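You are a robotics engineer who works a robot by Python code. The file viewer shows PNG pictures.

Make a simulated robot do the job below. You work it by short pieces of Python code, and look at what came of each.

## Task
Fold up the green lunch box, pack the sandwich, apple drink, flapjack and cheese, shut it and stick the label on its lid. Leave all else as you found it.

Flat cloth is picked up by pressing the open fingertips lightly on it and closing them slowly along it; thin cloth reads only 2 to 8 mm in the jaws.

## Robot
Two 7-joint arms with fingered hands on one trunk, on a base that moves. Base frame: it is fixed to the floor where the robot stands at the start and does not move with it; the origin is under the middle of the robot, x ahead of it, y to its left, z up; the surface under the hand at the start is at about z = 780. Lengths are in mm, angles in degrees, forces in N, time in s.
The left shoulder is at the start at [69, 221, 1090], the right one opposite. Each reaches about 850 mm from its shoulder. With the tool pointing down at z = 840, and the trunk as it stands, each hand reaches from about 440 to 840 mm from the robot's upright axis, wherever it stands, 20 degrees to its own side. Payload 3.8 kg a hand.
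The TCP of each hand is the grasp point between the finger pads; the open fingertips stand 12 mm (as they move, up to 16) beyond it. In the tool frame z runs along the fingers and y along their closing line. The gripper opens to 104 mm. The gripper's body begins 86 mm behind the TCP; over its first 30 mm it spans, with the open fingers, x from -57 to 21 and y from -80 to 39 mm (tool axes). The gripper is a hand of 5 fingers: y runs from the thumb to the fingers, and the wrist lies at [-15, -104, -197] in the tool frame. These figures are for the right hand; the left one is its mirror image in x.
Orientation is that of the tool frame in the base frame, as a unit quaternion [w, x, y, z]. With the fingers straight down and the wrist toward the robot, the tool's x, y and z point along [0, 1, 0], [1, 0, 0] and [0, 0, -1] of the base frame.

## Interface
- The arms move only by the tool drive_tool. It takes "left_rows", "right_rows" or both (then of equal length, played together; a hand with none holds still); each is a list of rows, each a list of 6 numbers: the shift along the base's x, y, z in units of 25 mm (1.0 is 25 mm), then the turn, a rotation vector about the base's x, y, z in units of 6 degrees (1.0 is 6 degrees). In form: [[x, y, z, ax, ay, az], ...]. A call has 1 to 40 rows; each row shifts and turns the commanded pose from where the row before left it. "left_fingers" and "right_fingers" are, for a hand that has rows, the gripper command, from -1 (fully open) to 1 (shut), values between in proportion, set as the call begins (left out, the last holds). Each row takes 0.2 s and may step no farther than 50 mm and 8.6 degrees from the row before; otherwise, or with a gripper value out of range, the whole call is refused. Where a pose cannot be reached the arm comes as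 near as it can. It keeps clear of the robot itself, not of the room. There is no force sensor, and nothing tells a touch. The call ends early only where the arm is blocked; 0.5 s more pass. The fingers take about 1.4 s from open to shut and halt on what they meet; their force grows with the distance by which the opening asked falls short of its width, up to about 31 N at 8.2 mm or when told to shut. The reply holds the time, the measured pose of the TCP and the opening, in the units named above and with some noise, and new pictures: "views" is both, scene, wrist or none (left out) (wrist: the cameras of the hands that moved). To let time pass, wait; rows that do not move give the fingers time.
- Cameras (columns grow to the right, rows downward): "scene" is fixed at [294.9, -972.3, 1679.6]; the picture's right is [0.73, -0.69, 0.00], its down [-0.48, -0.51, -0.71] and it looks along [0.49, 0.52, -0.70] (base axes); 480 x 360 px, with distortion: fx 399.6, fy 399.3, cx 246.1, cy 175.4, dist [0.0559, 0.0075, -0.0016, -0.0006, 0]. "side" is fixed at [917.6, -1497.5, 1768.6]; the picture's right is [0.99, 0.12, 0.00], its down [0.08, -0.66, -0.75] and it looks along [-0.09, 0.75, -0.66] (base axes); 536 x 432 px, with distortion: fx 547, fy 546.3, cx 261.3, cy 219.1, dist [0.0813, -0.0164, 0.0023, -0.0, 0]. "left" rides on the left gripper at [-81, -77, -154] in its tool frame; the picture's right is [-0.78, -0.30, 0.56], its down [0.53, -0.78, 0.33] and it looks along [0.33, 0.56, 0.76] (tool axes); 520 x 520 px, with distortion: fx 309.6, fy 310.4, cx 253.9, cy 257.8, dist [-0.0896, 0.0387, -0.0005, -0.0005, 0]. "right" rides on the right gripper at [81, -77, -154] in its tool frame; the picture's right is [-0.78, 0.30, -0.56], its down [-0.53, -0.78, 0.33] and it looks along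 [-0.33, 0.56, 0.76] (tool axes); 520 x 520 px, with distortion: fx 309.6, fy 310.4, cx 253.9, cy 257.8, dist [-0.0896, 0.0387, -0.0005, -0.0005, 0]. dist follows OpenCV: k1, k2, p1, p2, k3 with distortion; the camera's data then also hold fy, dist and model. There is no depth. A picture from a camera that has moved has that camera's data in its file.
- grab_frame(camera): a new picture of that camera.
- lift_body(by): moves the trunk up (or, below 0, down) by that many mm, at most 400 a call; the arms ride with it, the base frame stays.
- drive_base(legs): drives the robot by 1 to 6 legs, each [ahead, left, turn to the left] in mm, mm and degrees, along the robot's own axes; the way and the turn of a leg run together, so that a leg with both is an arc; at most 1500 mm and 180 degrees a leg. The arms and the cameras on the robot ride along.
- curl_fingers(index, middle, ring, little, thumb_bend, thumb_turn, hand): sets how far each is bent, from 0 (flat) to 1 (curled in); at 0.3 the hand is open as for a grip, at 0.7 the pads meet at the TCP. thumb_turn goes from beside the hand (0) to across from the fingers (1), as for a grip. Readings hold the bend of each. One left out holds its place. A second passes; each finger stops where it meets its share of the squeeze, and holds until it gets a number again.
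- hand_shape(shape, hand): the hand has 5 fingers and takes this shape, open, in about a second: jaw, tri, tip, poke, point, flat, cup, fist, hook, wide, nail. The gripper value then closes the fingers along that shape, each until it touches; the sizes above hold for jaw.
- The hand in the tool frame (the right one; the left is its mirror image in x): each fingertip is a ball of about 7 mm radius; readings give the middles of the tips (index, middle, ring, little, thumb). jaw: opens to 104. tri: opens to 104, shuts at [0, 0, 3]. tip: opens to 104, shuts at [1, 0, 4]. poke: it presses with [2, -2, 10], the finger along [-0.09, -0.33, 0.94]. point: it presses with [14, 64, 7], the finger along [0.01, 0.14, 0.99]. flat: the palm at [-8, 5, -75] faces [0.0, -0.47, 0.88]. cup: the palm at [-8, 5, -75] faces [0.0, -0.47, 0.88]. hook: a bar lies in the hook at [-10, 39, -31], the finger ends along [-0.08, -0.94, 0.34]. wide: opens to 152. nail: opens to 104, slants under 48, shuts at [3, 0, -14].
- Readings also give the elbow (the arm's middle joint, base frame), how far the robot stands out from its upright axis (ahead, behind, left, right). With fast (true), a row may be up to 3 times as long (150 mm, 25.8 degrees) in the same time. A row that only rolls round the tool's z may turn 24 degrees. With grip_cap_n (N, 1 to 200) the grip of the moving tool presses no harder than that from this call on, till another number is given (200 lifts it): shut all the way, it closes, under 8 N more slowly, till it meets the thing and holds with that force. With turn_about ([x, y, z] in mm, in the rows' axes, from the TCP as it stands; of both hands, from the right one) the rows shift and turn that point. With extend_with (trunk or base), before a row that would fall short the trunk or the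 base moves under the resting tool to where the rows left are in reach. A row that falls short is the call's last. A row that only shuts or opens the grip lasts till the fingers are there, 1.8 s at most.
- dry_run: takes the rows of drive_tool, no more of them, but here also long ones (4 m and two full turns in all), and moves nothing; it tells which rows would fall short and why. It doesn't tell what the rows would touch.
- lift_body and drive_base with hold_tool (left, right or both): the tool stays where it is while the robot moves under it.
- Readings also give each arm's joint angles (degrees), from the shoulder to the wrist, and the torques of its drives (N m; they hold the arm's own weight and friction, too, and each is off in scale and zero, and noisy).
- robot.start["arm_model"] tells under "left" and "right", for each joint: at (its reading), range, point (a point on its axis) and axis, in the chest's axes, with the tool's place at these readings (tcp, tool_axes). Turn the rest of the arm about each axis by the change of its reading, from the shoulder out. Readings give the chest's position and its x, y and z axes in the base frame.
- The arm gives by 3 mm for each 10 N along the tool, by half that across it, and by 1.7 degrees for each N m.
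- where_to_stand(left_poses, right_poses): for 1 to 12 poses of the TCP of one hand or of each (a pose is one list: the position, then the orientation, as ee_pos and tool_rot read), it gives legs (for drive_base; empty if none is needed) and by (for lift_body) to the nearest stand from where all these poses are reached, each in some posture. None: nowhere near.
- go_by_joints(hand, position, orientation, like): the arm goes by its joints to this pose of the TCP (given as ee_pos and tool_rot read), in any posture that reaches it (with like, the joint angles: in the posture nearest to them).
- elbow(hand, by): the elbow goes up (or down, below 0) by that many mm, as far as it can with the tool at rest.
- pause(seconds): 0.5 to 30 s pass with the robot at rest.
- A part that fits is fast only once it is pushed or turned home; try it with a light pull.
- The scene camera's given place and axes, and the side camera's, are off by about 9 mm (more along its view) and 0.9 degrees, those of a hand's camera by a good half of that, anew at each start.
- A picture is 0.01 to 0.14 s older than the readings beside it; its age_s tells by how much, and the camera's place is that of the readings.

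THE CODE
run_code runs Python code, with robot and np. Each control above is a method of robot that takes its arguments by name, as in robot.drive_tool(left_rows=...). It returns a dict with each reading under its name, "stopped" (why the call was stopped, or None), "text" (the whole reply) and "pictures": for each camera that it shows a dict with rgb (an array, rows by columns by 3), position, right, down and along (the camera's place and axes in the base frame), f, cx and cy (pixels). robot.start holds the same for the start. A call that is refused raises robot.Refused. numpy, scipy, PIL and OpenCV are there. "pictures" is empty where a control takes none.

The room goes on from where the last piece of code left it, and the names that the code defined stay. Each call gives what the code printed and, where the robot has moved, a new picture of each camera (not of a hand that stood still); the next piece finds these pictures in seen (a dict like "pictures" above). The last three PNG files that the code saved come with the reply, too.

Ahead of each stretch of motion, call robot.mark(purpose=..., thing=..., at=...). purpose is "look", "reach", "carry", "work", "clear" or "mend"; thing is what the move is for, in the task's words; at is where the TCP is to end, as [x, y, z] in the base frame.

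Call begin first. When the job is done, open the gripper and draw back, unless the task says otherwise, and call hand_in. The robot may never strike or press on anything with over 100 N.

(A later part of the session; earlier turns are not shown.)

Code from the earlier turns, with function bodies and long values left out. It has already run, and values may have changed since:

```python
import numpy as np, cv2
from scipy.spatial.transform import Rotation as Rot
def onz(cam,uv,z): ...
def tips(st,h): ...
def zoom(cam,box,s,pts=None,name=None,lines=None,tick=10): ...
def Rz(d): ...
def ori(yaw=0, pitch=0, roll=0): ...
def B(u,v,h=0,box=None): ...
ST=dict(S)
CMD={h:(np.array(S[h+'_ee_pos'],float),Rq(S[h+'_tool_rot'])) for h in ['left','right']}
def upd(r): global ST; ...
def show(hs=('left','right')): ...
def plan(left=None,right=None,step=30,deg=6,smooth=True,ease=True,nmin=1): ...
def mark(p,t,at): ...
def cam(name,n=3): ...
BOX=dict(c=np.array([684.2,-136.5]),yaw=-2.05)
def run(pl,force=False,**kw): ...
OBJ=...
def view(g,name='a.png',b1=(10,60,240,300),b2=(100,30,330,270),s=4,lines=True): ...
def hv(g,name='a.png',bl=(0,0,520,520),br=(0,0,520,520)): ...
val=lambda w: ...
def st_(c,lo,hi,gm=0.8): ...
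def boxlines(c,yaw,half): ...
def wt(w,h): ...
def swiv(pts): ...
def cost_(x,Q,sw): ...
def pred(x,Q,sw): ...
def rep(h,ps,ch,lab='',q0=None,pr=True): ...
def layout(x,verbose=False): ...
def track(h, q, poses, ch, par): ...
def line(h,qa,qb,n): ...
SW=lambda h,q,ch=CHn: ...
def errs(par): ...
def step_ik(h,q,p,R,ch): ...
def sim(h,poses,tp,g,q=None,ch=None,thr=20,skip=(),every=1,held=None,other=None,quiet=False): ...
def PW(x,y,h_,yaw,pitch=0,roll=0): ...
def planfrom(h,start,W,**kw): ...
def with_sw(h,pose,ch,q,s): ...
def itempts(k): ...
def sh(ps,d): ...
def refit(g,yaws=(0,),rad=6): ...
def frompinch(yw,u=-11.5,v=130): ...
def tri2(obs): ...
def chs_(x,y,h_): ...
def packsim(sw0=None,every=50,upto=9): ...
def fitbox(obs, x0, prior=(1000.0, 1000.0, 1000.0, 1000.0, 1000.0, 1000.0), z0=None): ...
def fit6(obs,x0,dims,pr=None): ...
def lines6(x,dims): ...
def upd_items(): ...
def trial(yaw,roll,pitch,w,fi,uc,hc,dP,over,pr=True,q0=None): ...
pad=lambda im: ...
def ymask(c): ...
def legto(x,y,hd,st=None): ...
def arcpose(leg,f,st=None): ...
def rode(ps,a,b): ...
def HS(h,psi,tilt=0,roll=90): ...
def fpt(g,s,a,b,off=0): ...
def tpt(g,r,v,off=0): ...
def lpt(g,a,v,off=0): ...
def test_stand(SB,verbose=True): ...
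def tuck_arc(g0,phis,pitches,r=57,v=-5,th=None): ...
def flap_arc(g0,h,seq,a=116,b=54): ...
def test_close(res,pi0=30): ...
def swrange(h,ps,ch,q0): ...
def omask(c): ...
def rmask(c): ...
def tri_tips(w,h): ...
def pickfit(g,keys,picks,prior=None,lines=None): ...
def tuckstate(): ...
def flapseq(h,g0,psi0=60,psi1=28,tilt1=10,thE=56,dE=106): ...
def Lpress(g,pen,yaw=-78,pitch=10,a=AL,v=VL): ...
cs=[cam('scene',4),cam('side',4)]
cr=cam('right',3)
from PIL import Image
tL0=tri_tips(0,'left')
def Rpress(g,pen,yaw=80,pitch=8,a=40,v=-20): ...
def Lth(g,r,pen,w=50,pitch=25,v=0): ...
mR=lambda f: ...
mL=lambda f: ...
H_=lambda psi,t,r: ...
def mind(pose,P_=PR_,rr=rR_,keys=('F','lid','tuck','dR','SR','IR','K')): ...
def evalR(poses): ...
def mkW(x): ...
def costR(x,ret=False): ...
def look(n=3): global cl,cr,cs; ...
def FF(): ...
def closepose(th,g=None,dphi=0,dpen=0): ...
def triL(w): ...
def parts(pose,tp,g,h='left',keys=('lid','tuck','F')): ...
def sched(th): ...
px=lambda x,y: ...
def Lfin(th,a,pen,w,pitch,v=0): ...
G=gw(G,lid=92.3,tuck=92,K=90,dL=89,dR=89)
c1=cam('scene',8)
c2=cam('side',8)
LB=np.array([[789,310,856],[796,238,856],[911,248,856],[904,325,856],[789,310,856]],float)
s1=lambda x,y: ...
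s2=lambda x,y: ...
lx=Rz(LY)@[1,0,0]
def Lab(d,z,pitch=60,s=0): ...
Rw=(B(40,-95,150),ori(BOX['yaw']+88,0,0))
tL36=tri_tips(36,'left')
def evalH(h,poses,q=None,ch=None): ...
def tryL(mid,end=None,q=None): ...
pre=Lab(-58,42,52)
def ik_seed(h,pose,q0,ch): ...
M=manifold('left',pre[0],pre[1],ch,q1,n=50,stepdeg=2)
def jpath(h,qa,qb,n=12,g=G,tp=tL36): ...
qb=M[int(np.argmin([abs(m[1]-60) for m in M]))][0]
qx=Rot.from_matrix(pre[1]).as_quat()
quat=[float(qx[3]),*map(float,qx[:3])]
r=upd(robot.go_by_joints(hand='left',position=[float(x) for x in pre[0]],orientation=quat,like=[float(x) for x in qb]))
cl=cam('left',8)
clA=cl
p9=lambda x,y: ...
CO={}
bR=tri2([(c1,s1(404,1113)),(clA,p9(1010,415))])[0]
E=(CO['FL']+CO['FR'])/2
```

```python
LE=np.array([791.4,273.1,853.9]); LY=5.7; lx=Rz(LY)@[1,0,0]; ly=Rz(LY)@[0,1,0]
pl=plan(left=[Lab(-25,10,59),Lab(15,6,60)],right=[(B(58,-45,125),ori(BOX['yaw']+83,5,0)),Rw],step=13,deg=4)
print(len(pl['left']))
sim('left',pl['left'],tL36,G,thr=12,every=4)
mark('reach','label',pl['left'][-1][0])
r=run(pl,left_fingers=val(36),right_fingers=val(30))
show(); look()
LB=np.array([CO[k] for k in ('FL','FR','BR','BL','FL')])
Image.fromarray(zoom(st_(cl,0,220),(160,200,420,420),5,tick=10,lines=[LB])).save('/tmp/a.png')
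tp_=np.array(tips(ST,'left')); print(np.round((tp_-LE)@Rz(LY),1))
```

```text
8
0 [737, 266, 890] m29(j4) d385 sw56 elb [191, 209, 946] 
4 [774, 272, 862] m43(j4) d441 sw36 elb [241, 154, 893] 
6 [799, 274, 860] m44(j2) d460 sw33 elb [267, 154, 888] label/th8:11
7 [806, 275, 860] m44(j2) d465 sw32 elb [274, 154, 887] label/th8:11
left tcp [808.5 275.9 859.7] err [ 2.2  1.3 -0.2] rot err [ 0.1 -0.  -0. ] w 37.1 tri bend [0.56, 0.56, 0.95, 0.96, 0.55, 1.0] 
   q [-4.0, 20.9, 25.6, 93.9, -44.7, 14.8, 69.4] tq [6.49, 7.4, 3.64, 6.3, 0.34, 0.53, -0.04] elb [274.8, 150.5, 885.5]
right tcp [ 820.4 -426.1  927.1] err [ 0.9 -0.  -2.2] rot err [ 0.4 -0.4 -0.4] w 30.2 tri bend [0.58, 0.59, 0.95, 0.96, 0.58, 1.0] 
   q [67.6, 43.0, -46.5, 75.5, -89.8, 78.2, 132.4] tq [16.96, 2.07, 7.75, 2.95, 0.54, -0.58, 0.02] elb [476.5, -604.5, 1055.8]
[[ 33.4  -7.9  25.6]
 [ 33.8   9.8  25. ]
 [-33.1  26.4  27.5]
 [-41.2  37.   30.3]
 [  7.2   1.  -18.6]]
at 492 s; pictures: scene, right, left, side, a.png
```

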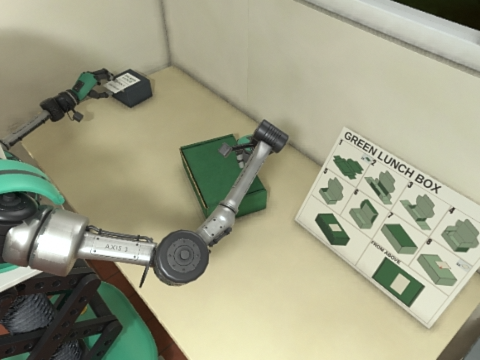

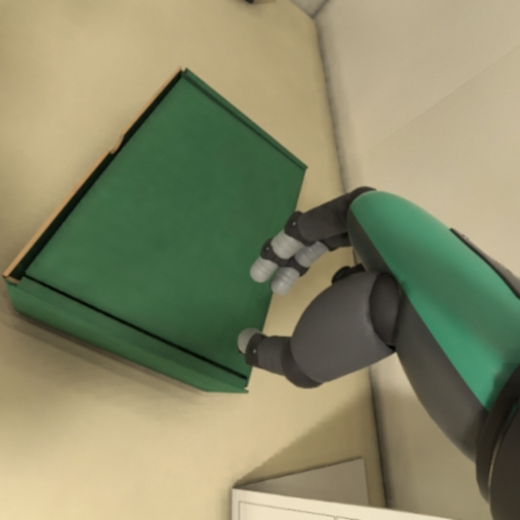

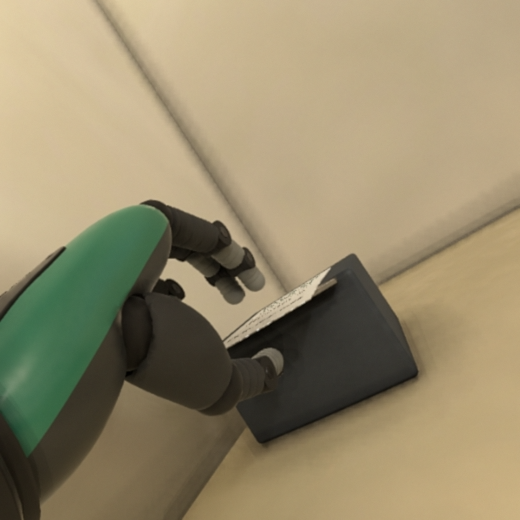

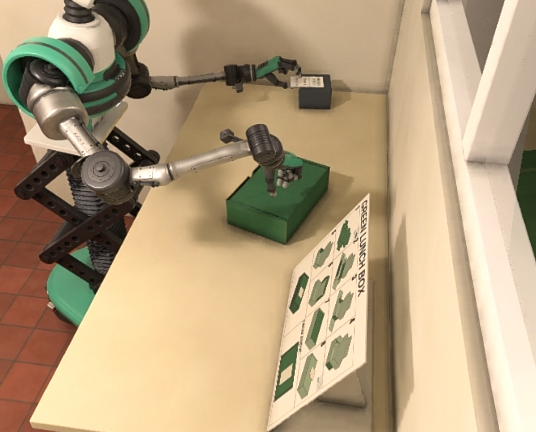

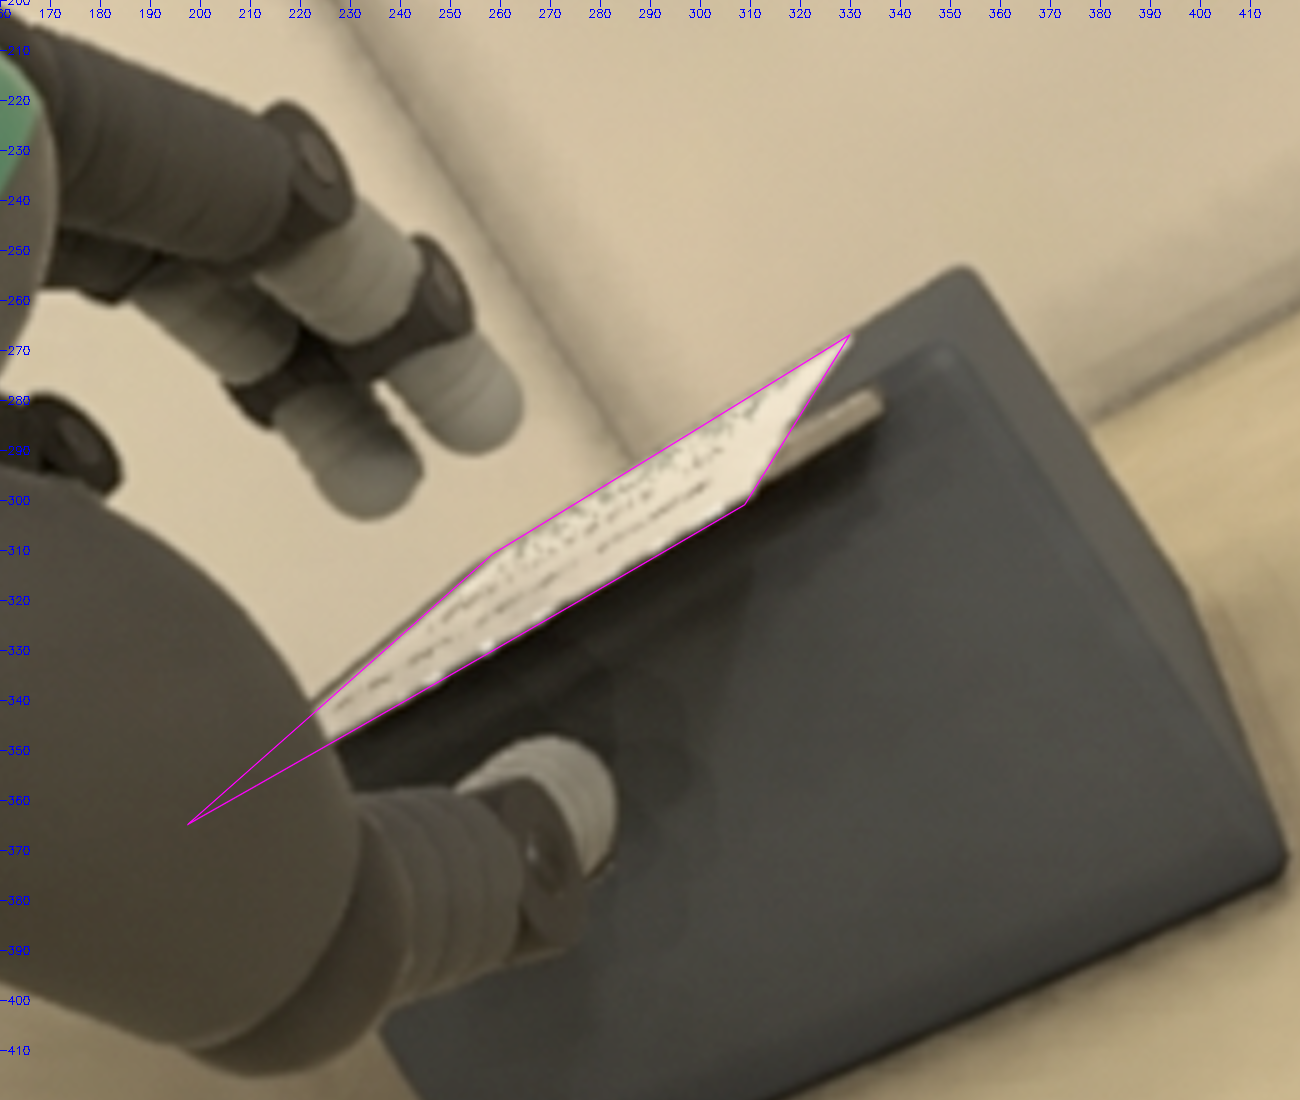

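```python
mark('reach','label',CMD['left'][0])
r=run({'left':[CMD['left']]},left_fingers=1,grip_cap_n=8)
show(); FF(); look()
Image.fromarray(zoom(st_(cl,0,220),(160,200,420,420),5,tick=10,lines=[LB])).save('/tmp/a.png')
Image.fromarray(np.hstack([zoom(cs[0],(92,55,162,115),12,lines=[LB]),zoom(cs[1],(270,57,340,117),12,lines=[LB])])).save('/tmp/b.png')
tp_=np.array(tips(ST,'left')); print(np.round((tp_-LE)@Rz(LY),1)); print(np.round(ST['left_fingertips'],1).tolist())
```

```text
left tcp [806.6 277.7 860.2] err [0.3 3.1 0.3] rot err [ 0.  -0.2 -0.1] w 2.0 tri bend [0.7, 0.71, 0.98, 0.99, 0.68, 1.0] 
   q [-3.8, 20.8, 25.6, 93.8, -44.6, 15.0, 69.3] tq [4.58, 6.54, 2.59, 5.3, 0.09, 0.32, -0.07] elb [277.2, 148.1, 884.3]
right tcp [ 820.3 -426.1  927.1] err [ 0.8 -0.  -2.2] rot err [ 0.5 -0.5 -0.4] w 30.2 tri bend [0.58, 0.59, 0.95, 0.96, 0.58, 1.0] 
   q [67.6, 43.0, -46.5, 75.5, -89.8, 78.2, 132.4] tq [16.79, 2.36, 7.61, 3.0, 0.54, -0.56, 0.05] elb [476.5, -604.5, 1055.8]
FL(u,v,h) [ 0.5 -0.2 -3.3] FR [-0.1  0.1 -0.5]
[[ 21.   -7.6   8.9]
 [ 19.6  11.3   9.4]
 [-39.5  28.7  30.1]
 [-46.   39.4  31.7]
 [ 12.8   3.1  -1.9]]
[[-10.7, 4.9, 3.4], [8.2, 4.7, 1.9], [25.6, -6.7, -59.7], [36.3, -8.5, -66.1], [0.0, -8.5, 1.7]]
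at 494 s; pictures: scene, left, side, a.png, b.png
```

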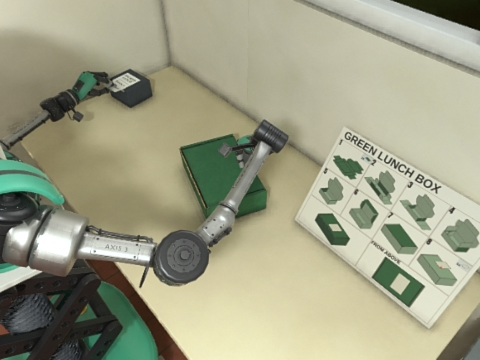

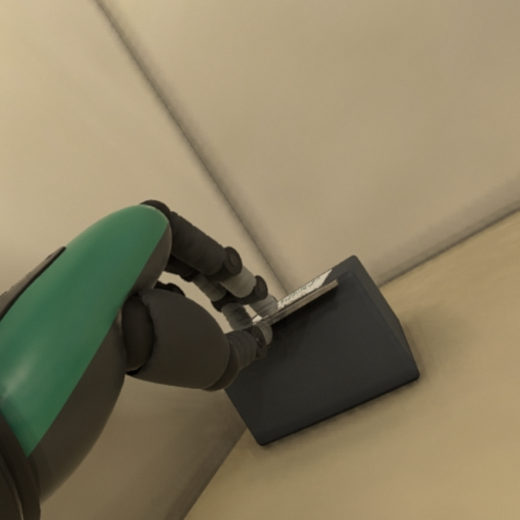

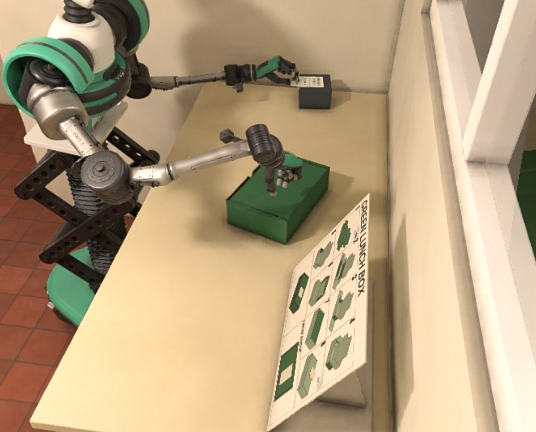

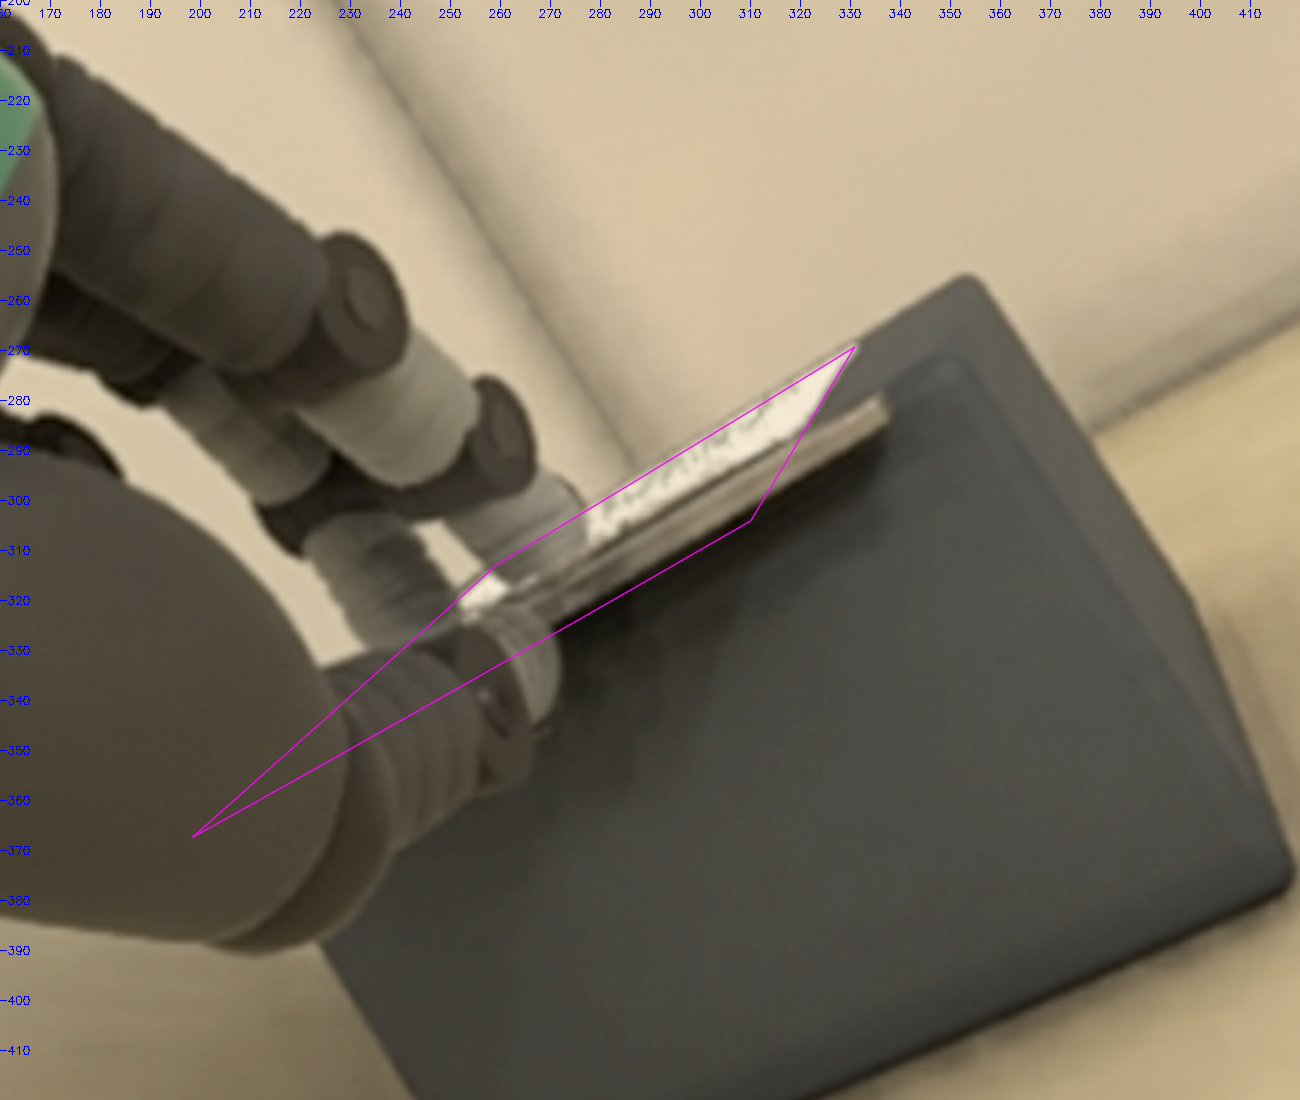

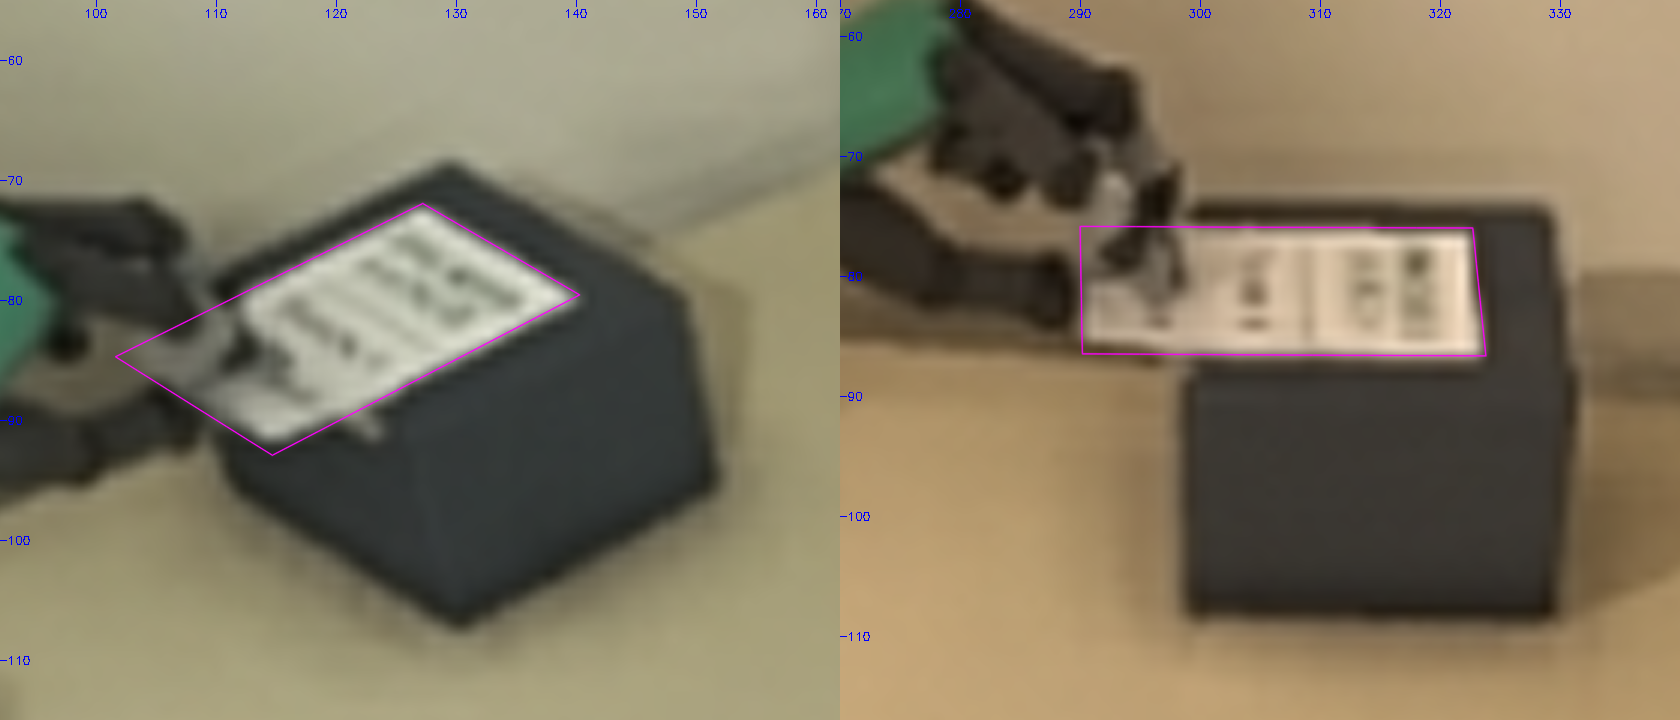

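```python
pL=[Lab(16.5,11,60),Lab(19.5,19,60),Lab(23,28,60),Lab(25.5,34,60)]
mark('carry','label',pL[-1][0])
r=run({'left':pL})
show(); FF(); look()
Image.fromarray(zoom(st_(cl,0,220),(180,220,440,440),5,tick=10,lines=[LB])).save('/tmp/a.png')
Image.fromarray(np.hstack([zoom(cs[0],(92,55,162,115),12,lines=[LB]),zoom(cs[1],(270,57,340,117),12,lines=[LB])])).save('/tmp/b.png')
print(np.round(ST['left_fingertips'],1).tolist())
```

```text
left tcp [815.8 276.9 887.8] err [-1.   1.3 -0.1] rot err [ 0.1 -0.1 -0.1] w 1.1 tri bend [0.71, 0.71, 1.0, 1.0, 0.68, 1.0] 
   q [-4.8, 26.6, 23.1, 96.9, -43.4, 9.2, 73.4] tq [6.42, 8.07, 4.62, 6.19, 0.27, 0.42, -0.04] elb [277.3, 171.8, 895.7]
right tcp [ 820.5 -426.1  927. ] err [ 1.  -0.  -2.3] rot err [ 0.4 -0.4 -0.4] w 30.2 tri bend [0.58, 0.59, 0.95, 0.96, 0.58, 1.0] 
   q [67.6, 43.0, -46.5, 75.5, -89.8, 78.2, 132.4] tq [16.79, 2.57, 7.67, 3.07, 0.55, -0.55, 0.04] elb [476.5, -604.5, 1055.8]
FL(u,v,h) [-0.1  0.1  0. ] FR [-0.  -0.1 -0.3]
[[-7.6, 2.4, 4.3], [8.6, 5.6, 3.2], [24.1, -5.2, -66.1], [36.6, -5.1, -71.5], [2.3, -7.8, 1.8]]
at 496 s; pictures: scene, left, side, a.png, b.png
```

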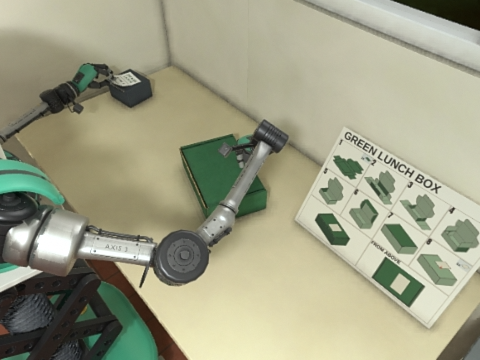

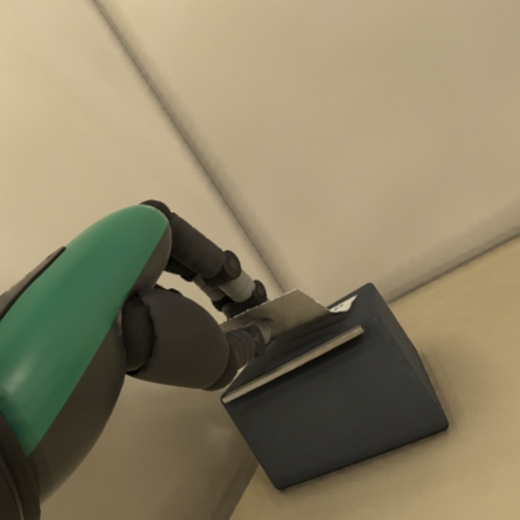

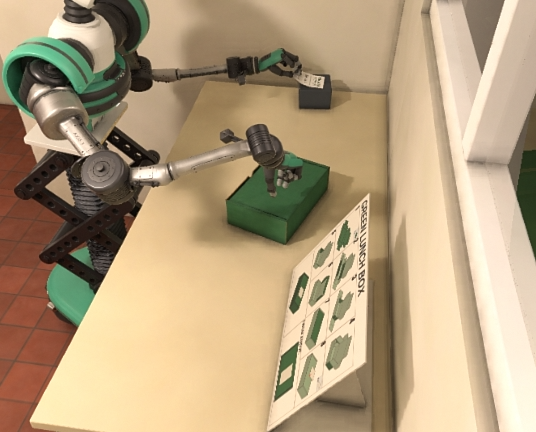

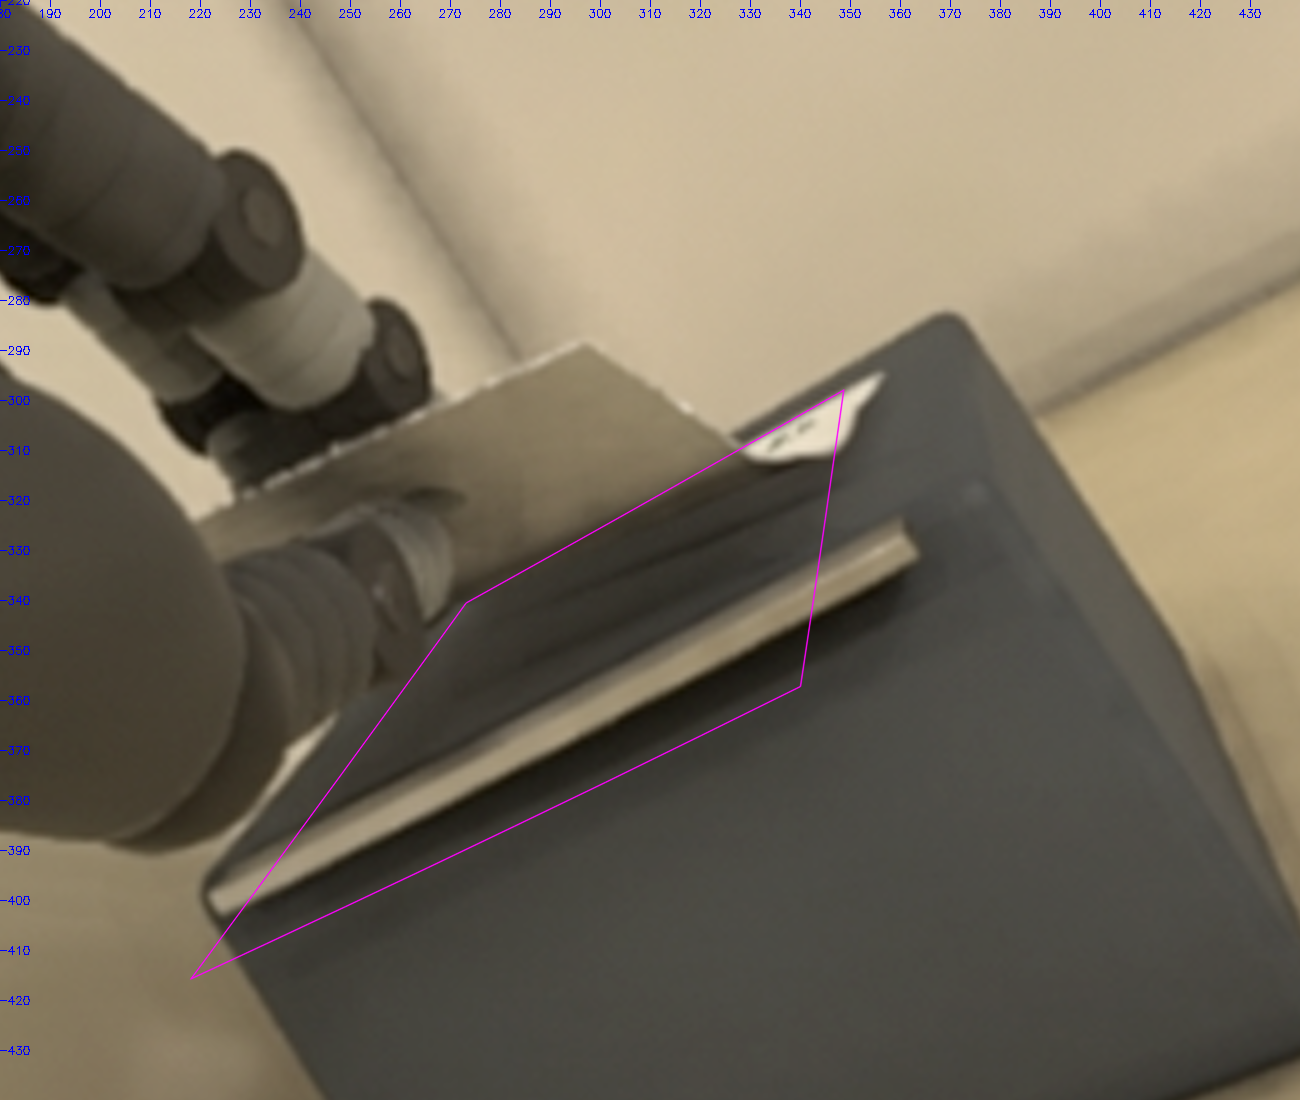

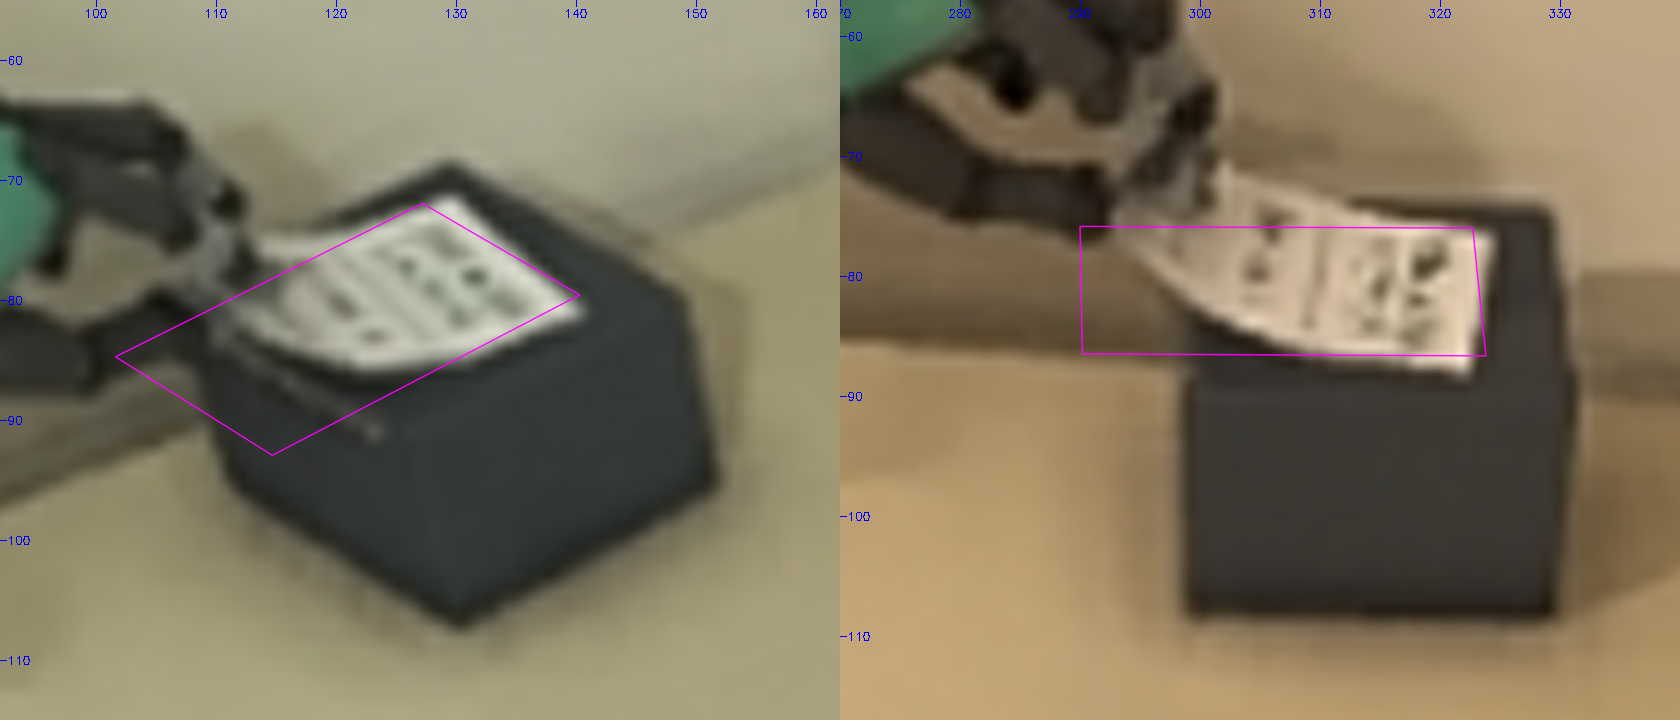

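```python
Lh=(B(-45,0,180),ori(BOX['yaw'],58,0))
WL=[(np.array([820,276,925.]),ori(5,60,0)),(np.array([822,250,962.]),ori(3,60,0)),(np.array([820,120,975.]),ori(-4,59,0)),(np.array([808,-100,975.]),ori(-15,58,0)),Lh]
pl=plan(left=WL,step=32,deg=5); print(len(pl['left']))
sim('left',pl['left'],tL0,G,thr=25,every=5,skip=('label',),other=('right',CMD['right'],tri_tips(30,'right')))
mark('carry','label',Lh[0])
r=run(pl)
show(); look(5)
hv(G,'/tmp/a.png')
view(G,'/tmp/b.png',b1=(150,100,290,230),b2=(210,115,350,245),s=6.5,lines=False)
print(np.round(ST['left_fingertips'],1).tolist())
```

```text
22
0 [818, 276, 904] m45(j4) d450 sw40 elb [276, 188, 906] 
5 [821, 168, 974] m27(j4) d378 sw56 elb [276, 250, 959] 
10 [816, 12, 975] m19(j4) d342 sw51 elb [322, 236, 944] 
15 [804, -141, 974] m21(j4) d350 sw37 elb [377, 169, 905] 
20 [779, -291, 961] m32(j4) d400 sw22 elb [400, 63, 879] 
21 [775, -306, 959] m32(j2) d407 sw20 elb [400, 52, 878] 
left tcp [ 775.4 -305.4  960.3] err [-0.1  1.   1. ] rot err [-0.2  0.1 -0. ] w 0.0 tri bend [0.71, 0.71, 1.0, 1.0, 0.69, 1.0] 
   q [26.9, 11.8, -52.4, 110.0, -49.4, -41.9, 63.9] tq [9.3, -3.95, 3.47, 6.98, -0.6, 0.57, 0.01] elb [415.8, 65.9, 885.8]
right tcp [ 820.7 -426.3  926.9] err [ 1.2 -0.2 -2.4] rot err [ 0.4 -0.4 -0.3] w 30.2 tri bend [0.58, 0.59, 0.95, 0.96, 0.58, 1.0] 
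   q [67.6, 43.0, -46.5, 75.5, -89.7, 78.2, 132.4] tq [16.63, 3.04, 7.7, 2.83, 0.64, -0.49, -0.01] elb [476.5, -604.5, 1055.8]
[[-9.1, 2.3, 3.7], [8.0, 3.9, 2.9], [24.9, -3.4, -67.1], [36.6, -5.1, -71.5], [-0.4, -8.8, 2.2]]
at 500 s; pictures: scene, left, side, a.png, b.png
```

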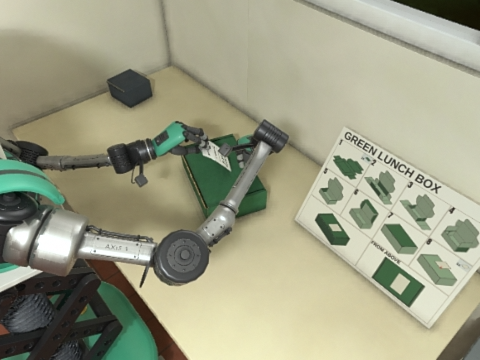

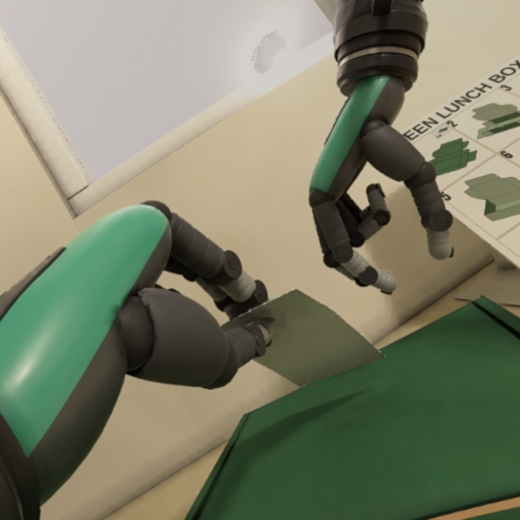

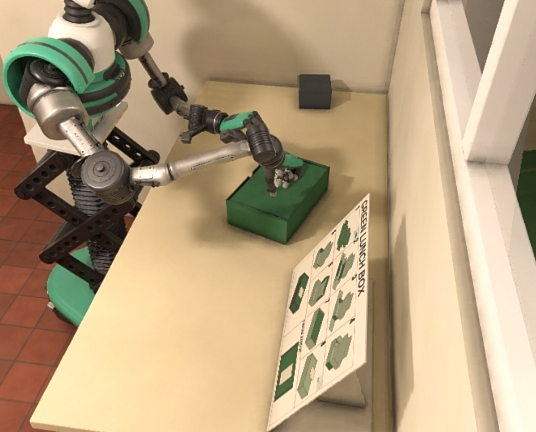

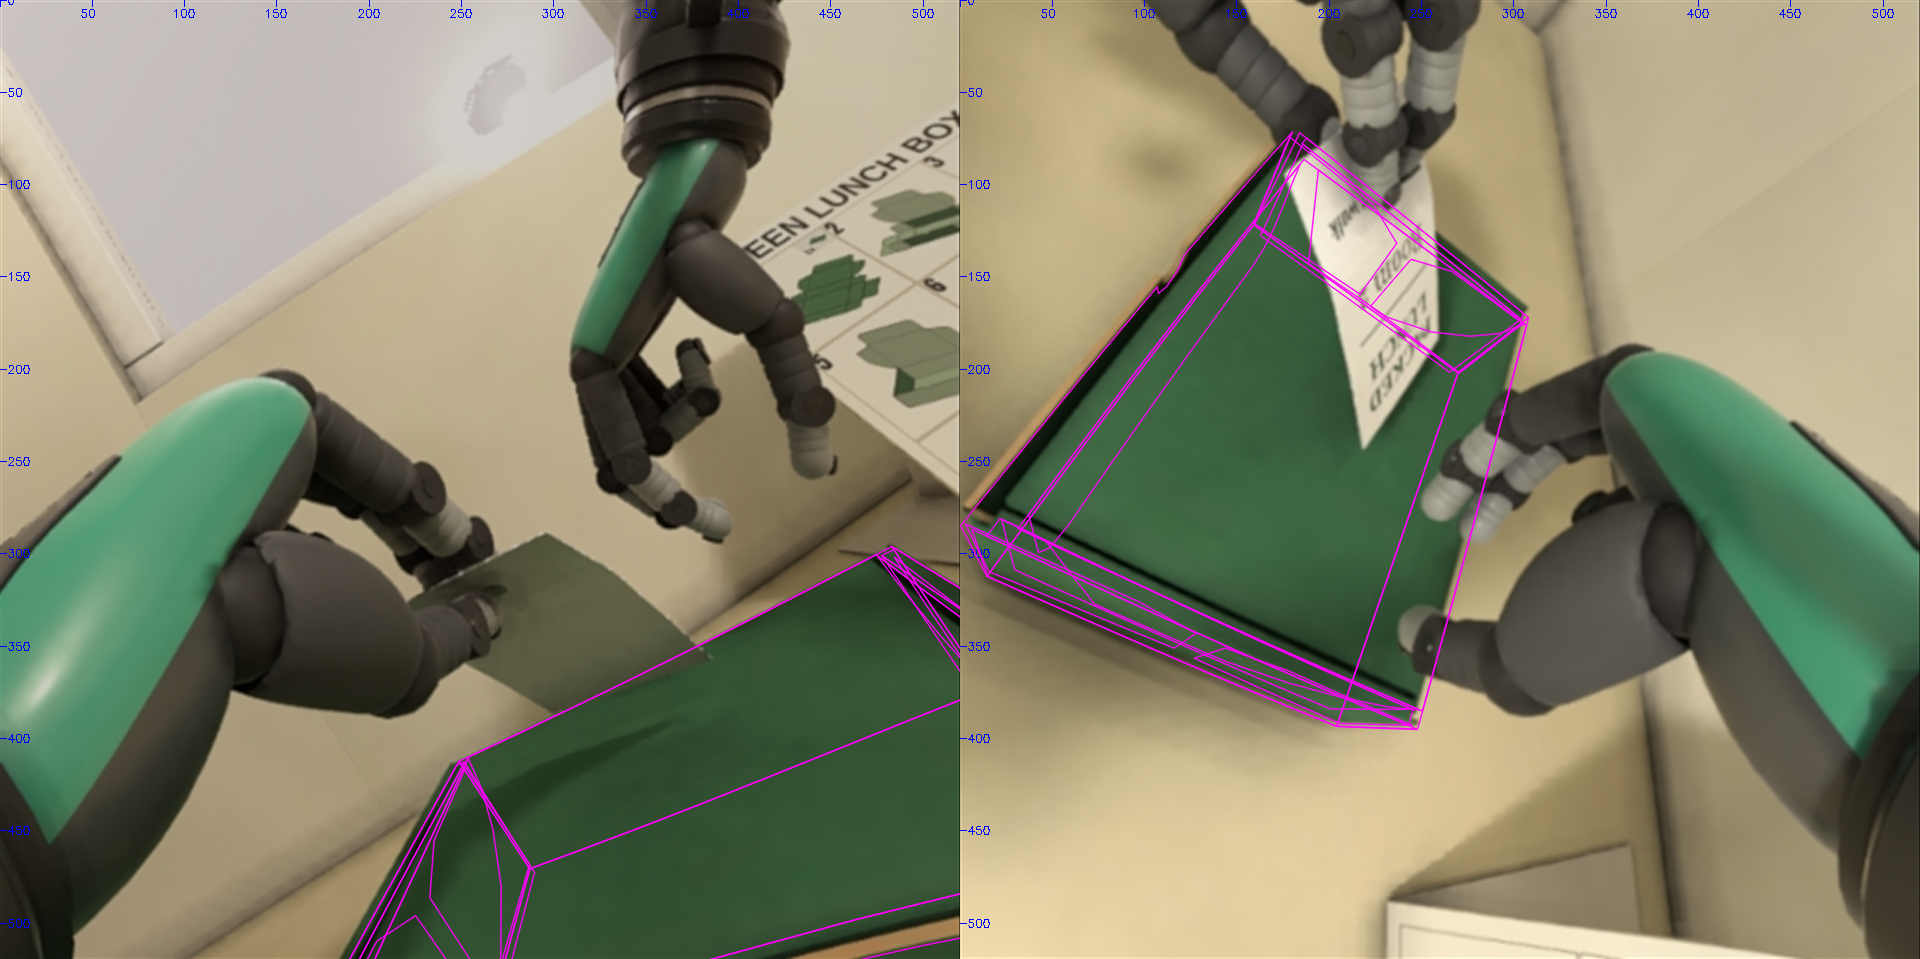

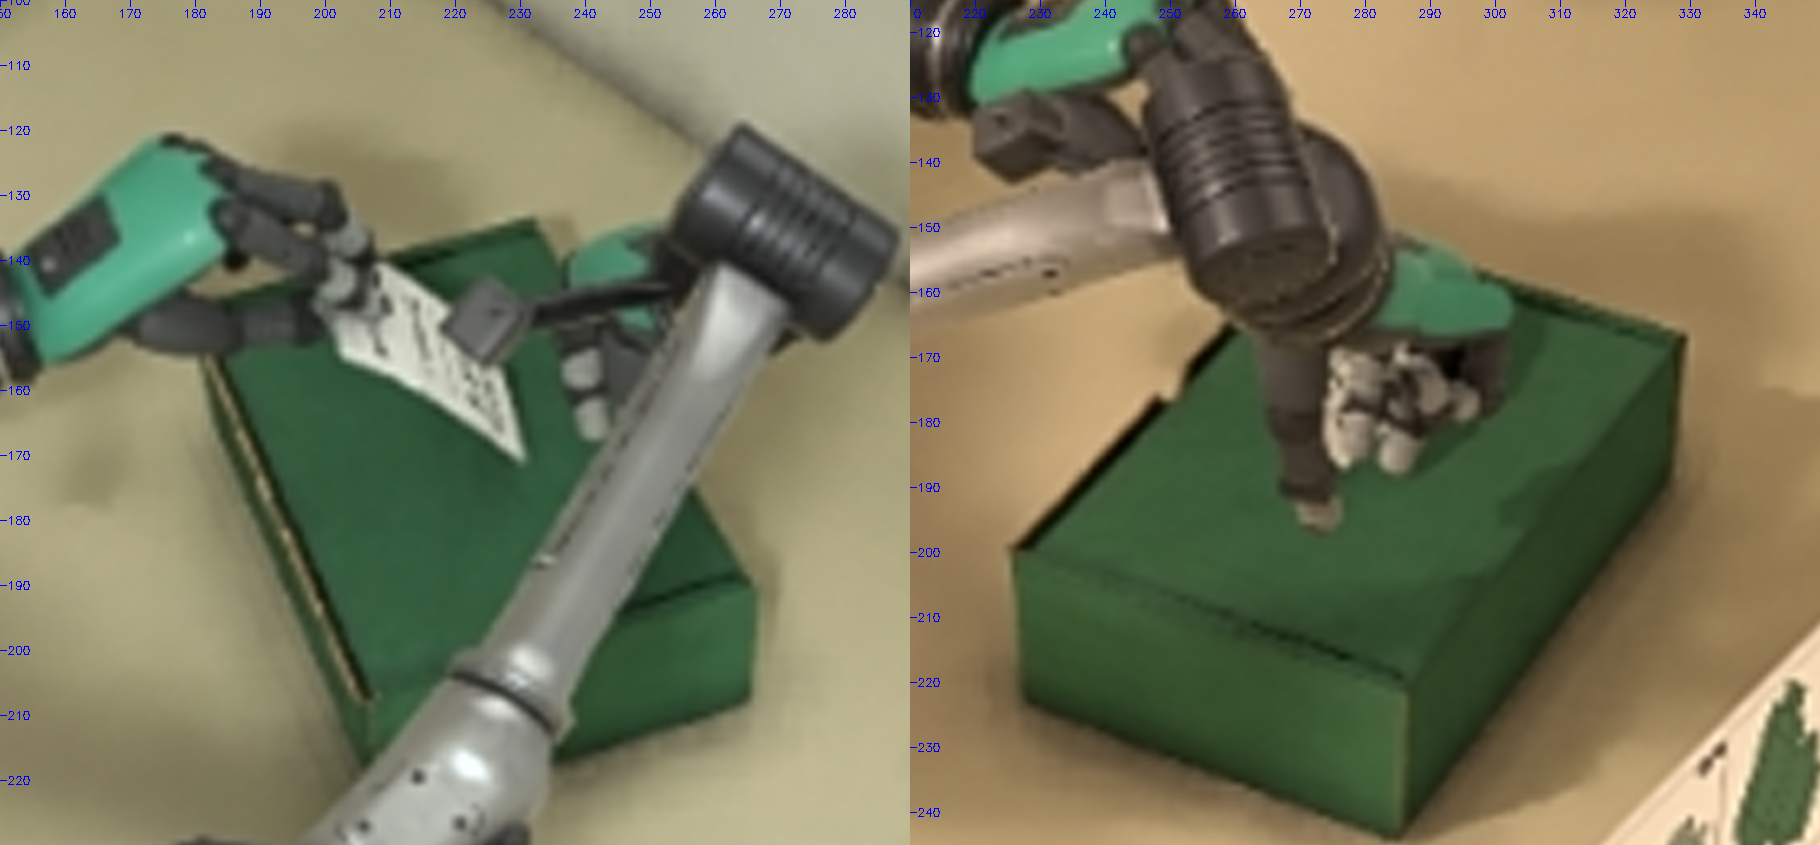

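```python
a=zoom(st_(cl,0,170),(205,265,405,415),4.7,tick=10); b=zoom(st_(cr,0,255),(150,60,310,260),3.525,tick=10)
Image.fromarray(np.hstack([a[:704],b[:704]])).save('/tmp/a.png')
Image.fromarray(zoom(st_(cr,0,200),(0,50,330,410),3.6,tick=20)).save('/tmp/b.png')
```

```text
at 500 s; pictures: a.png, b.png
```

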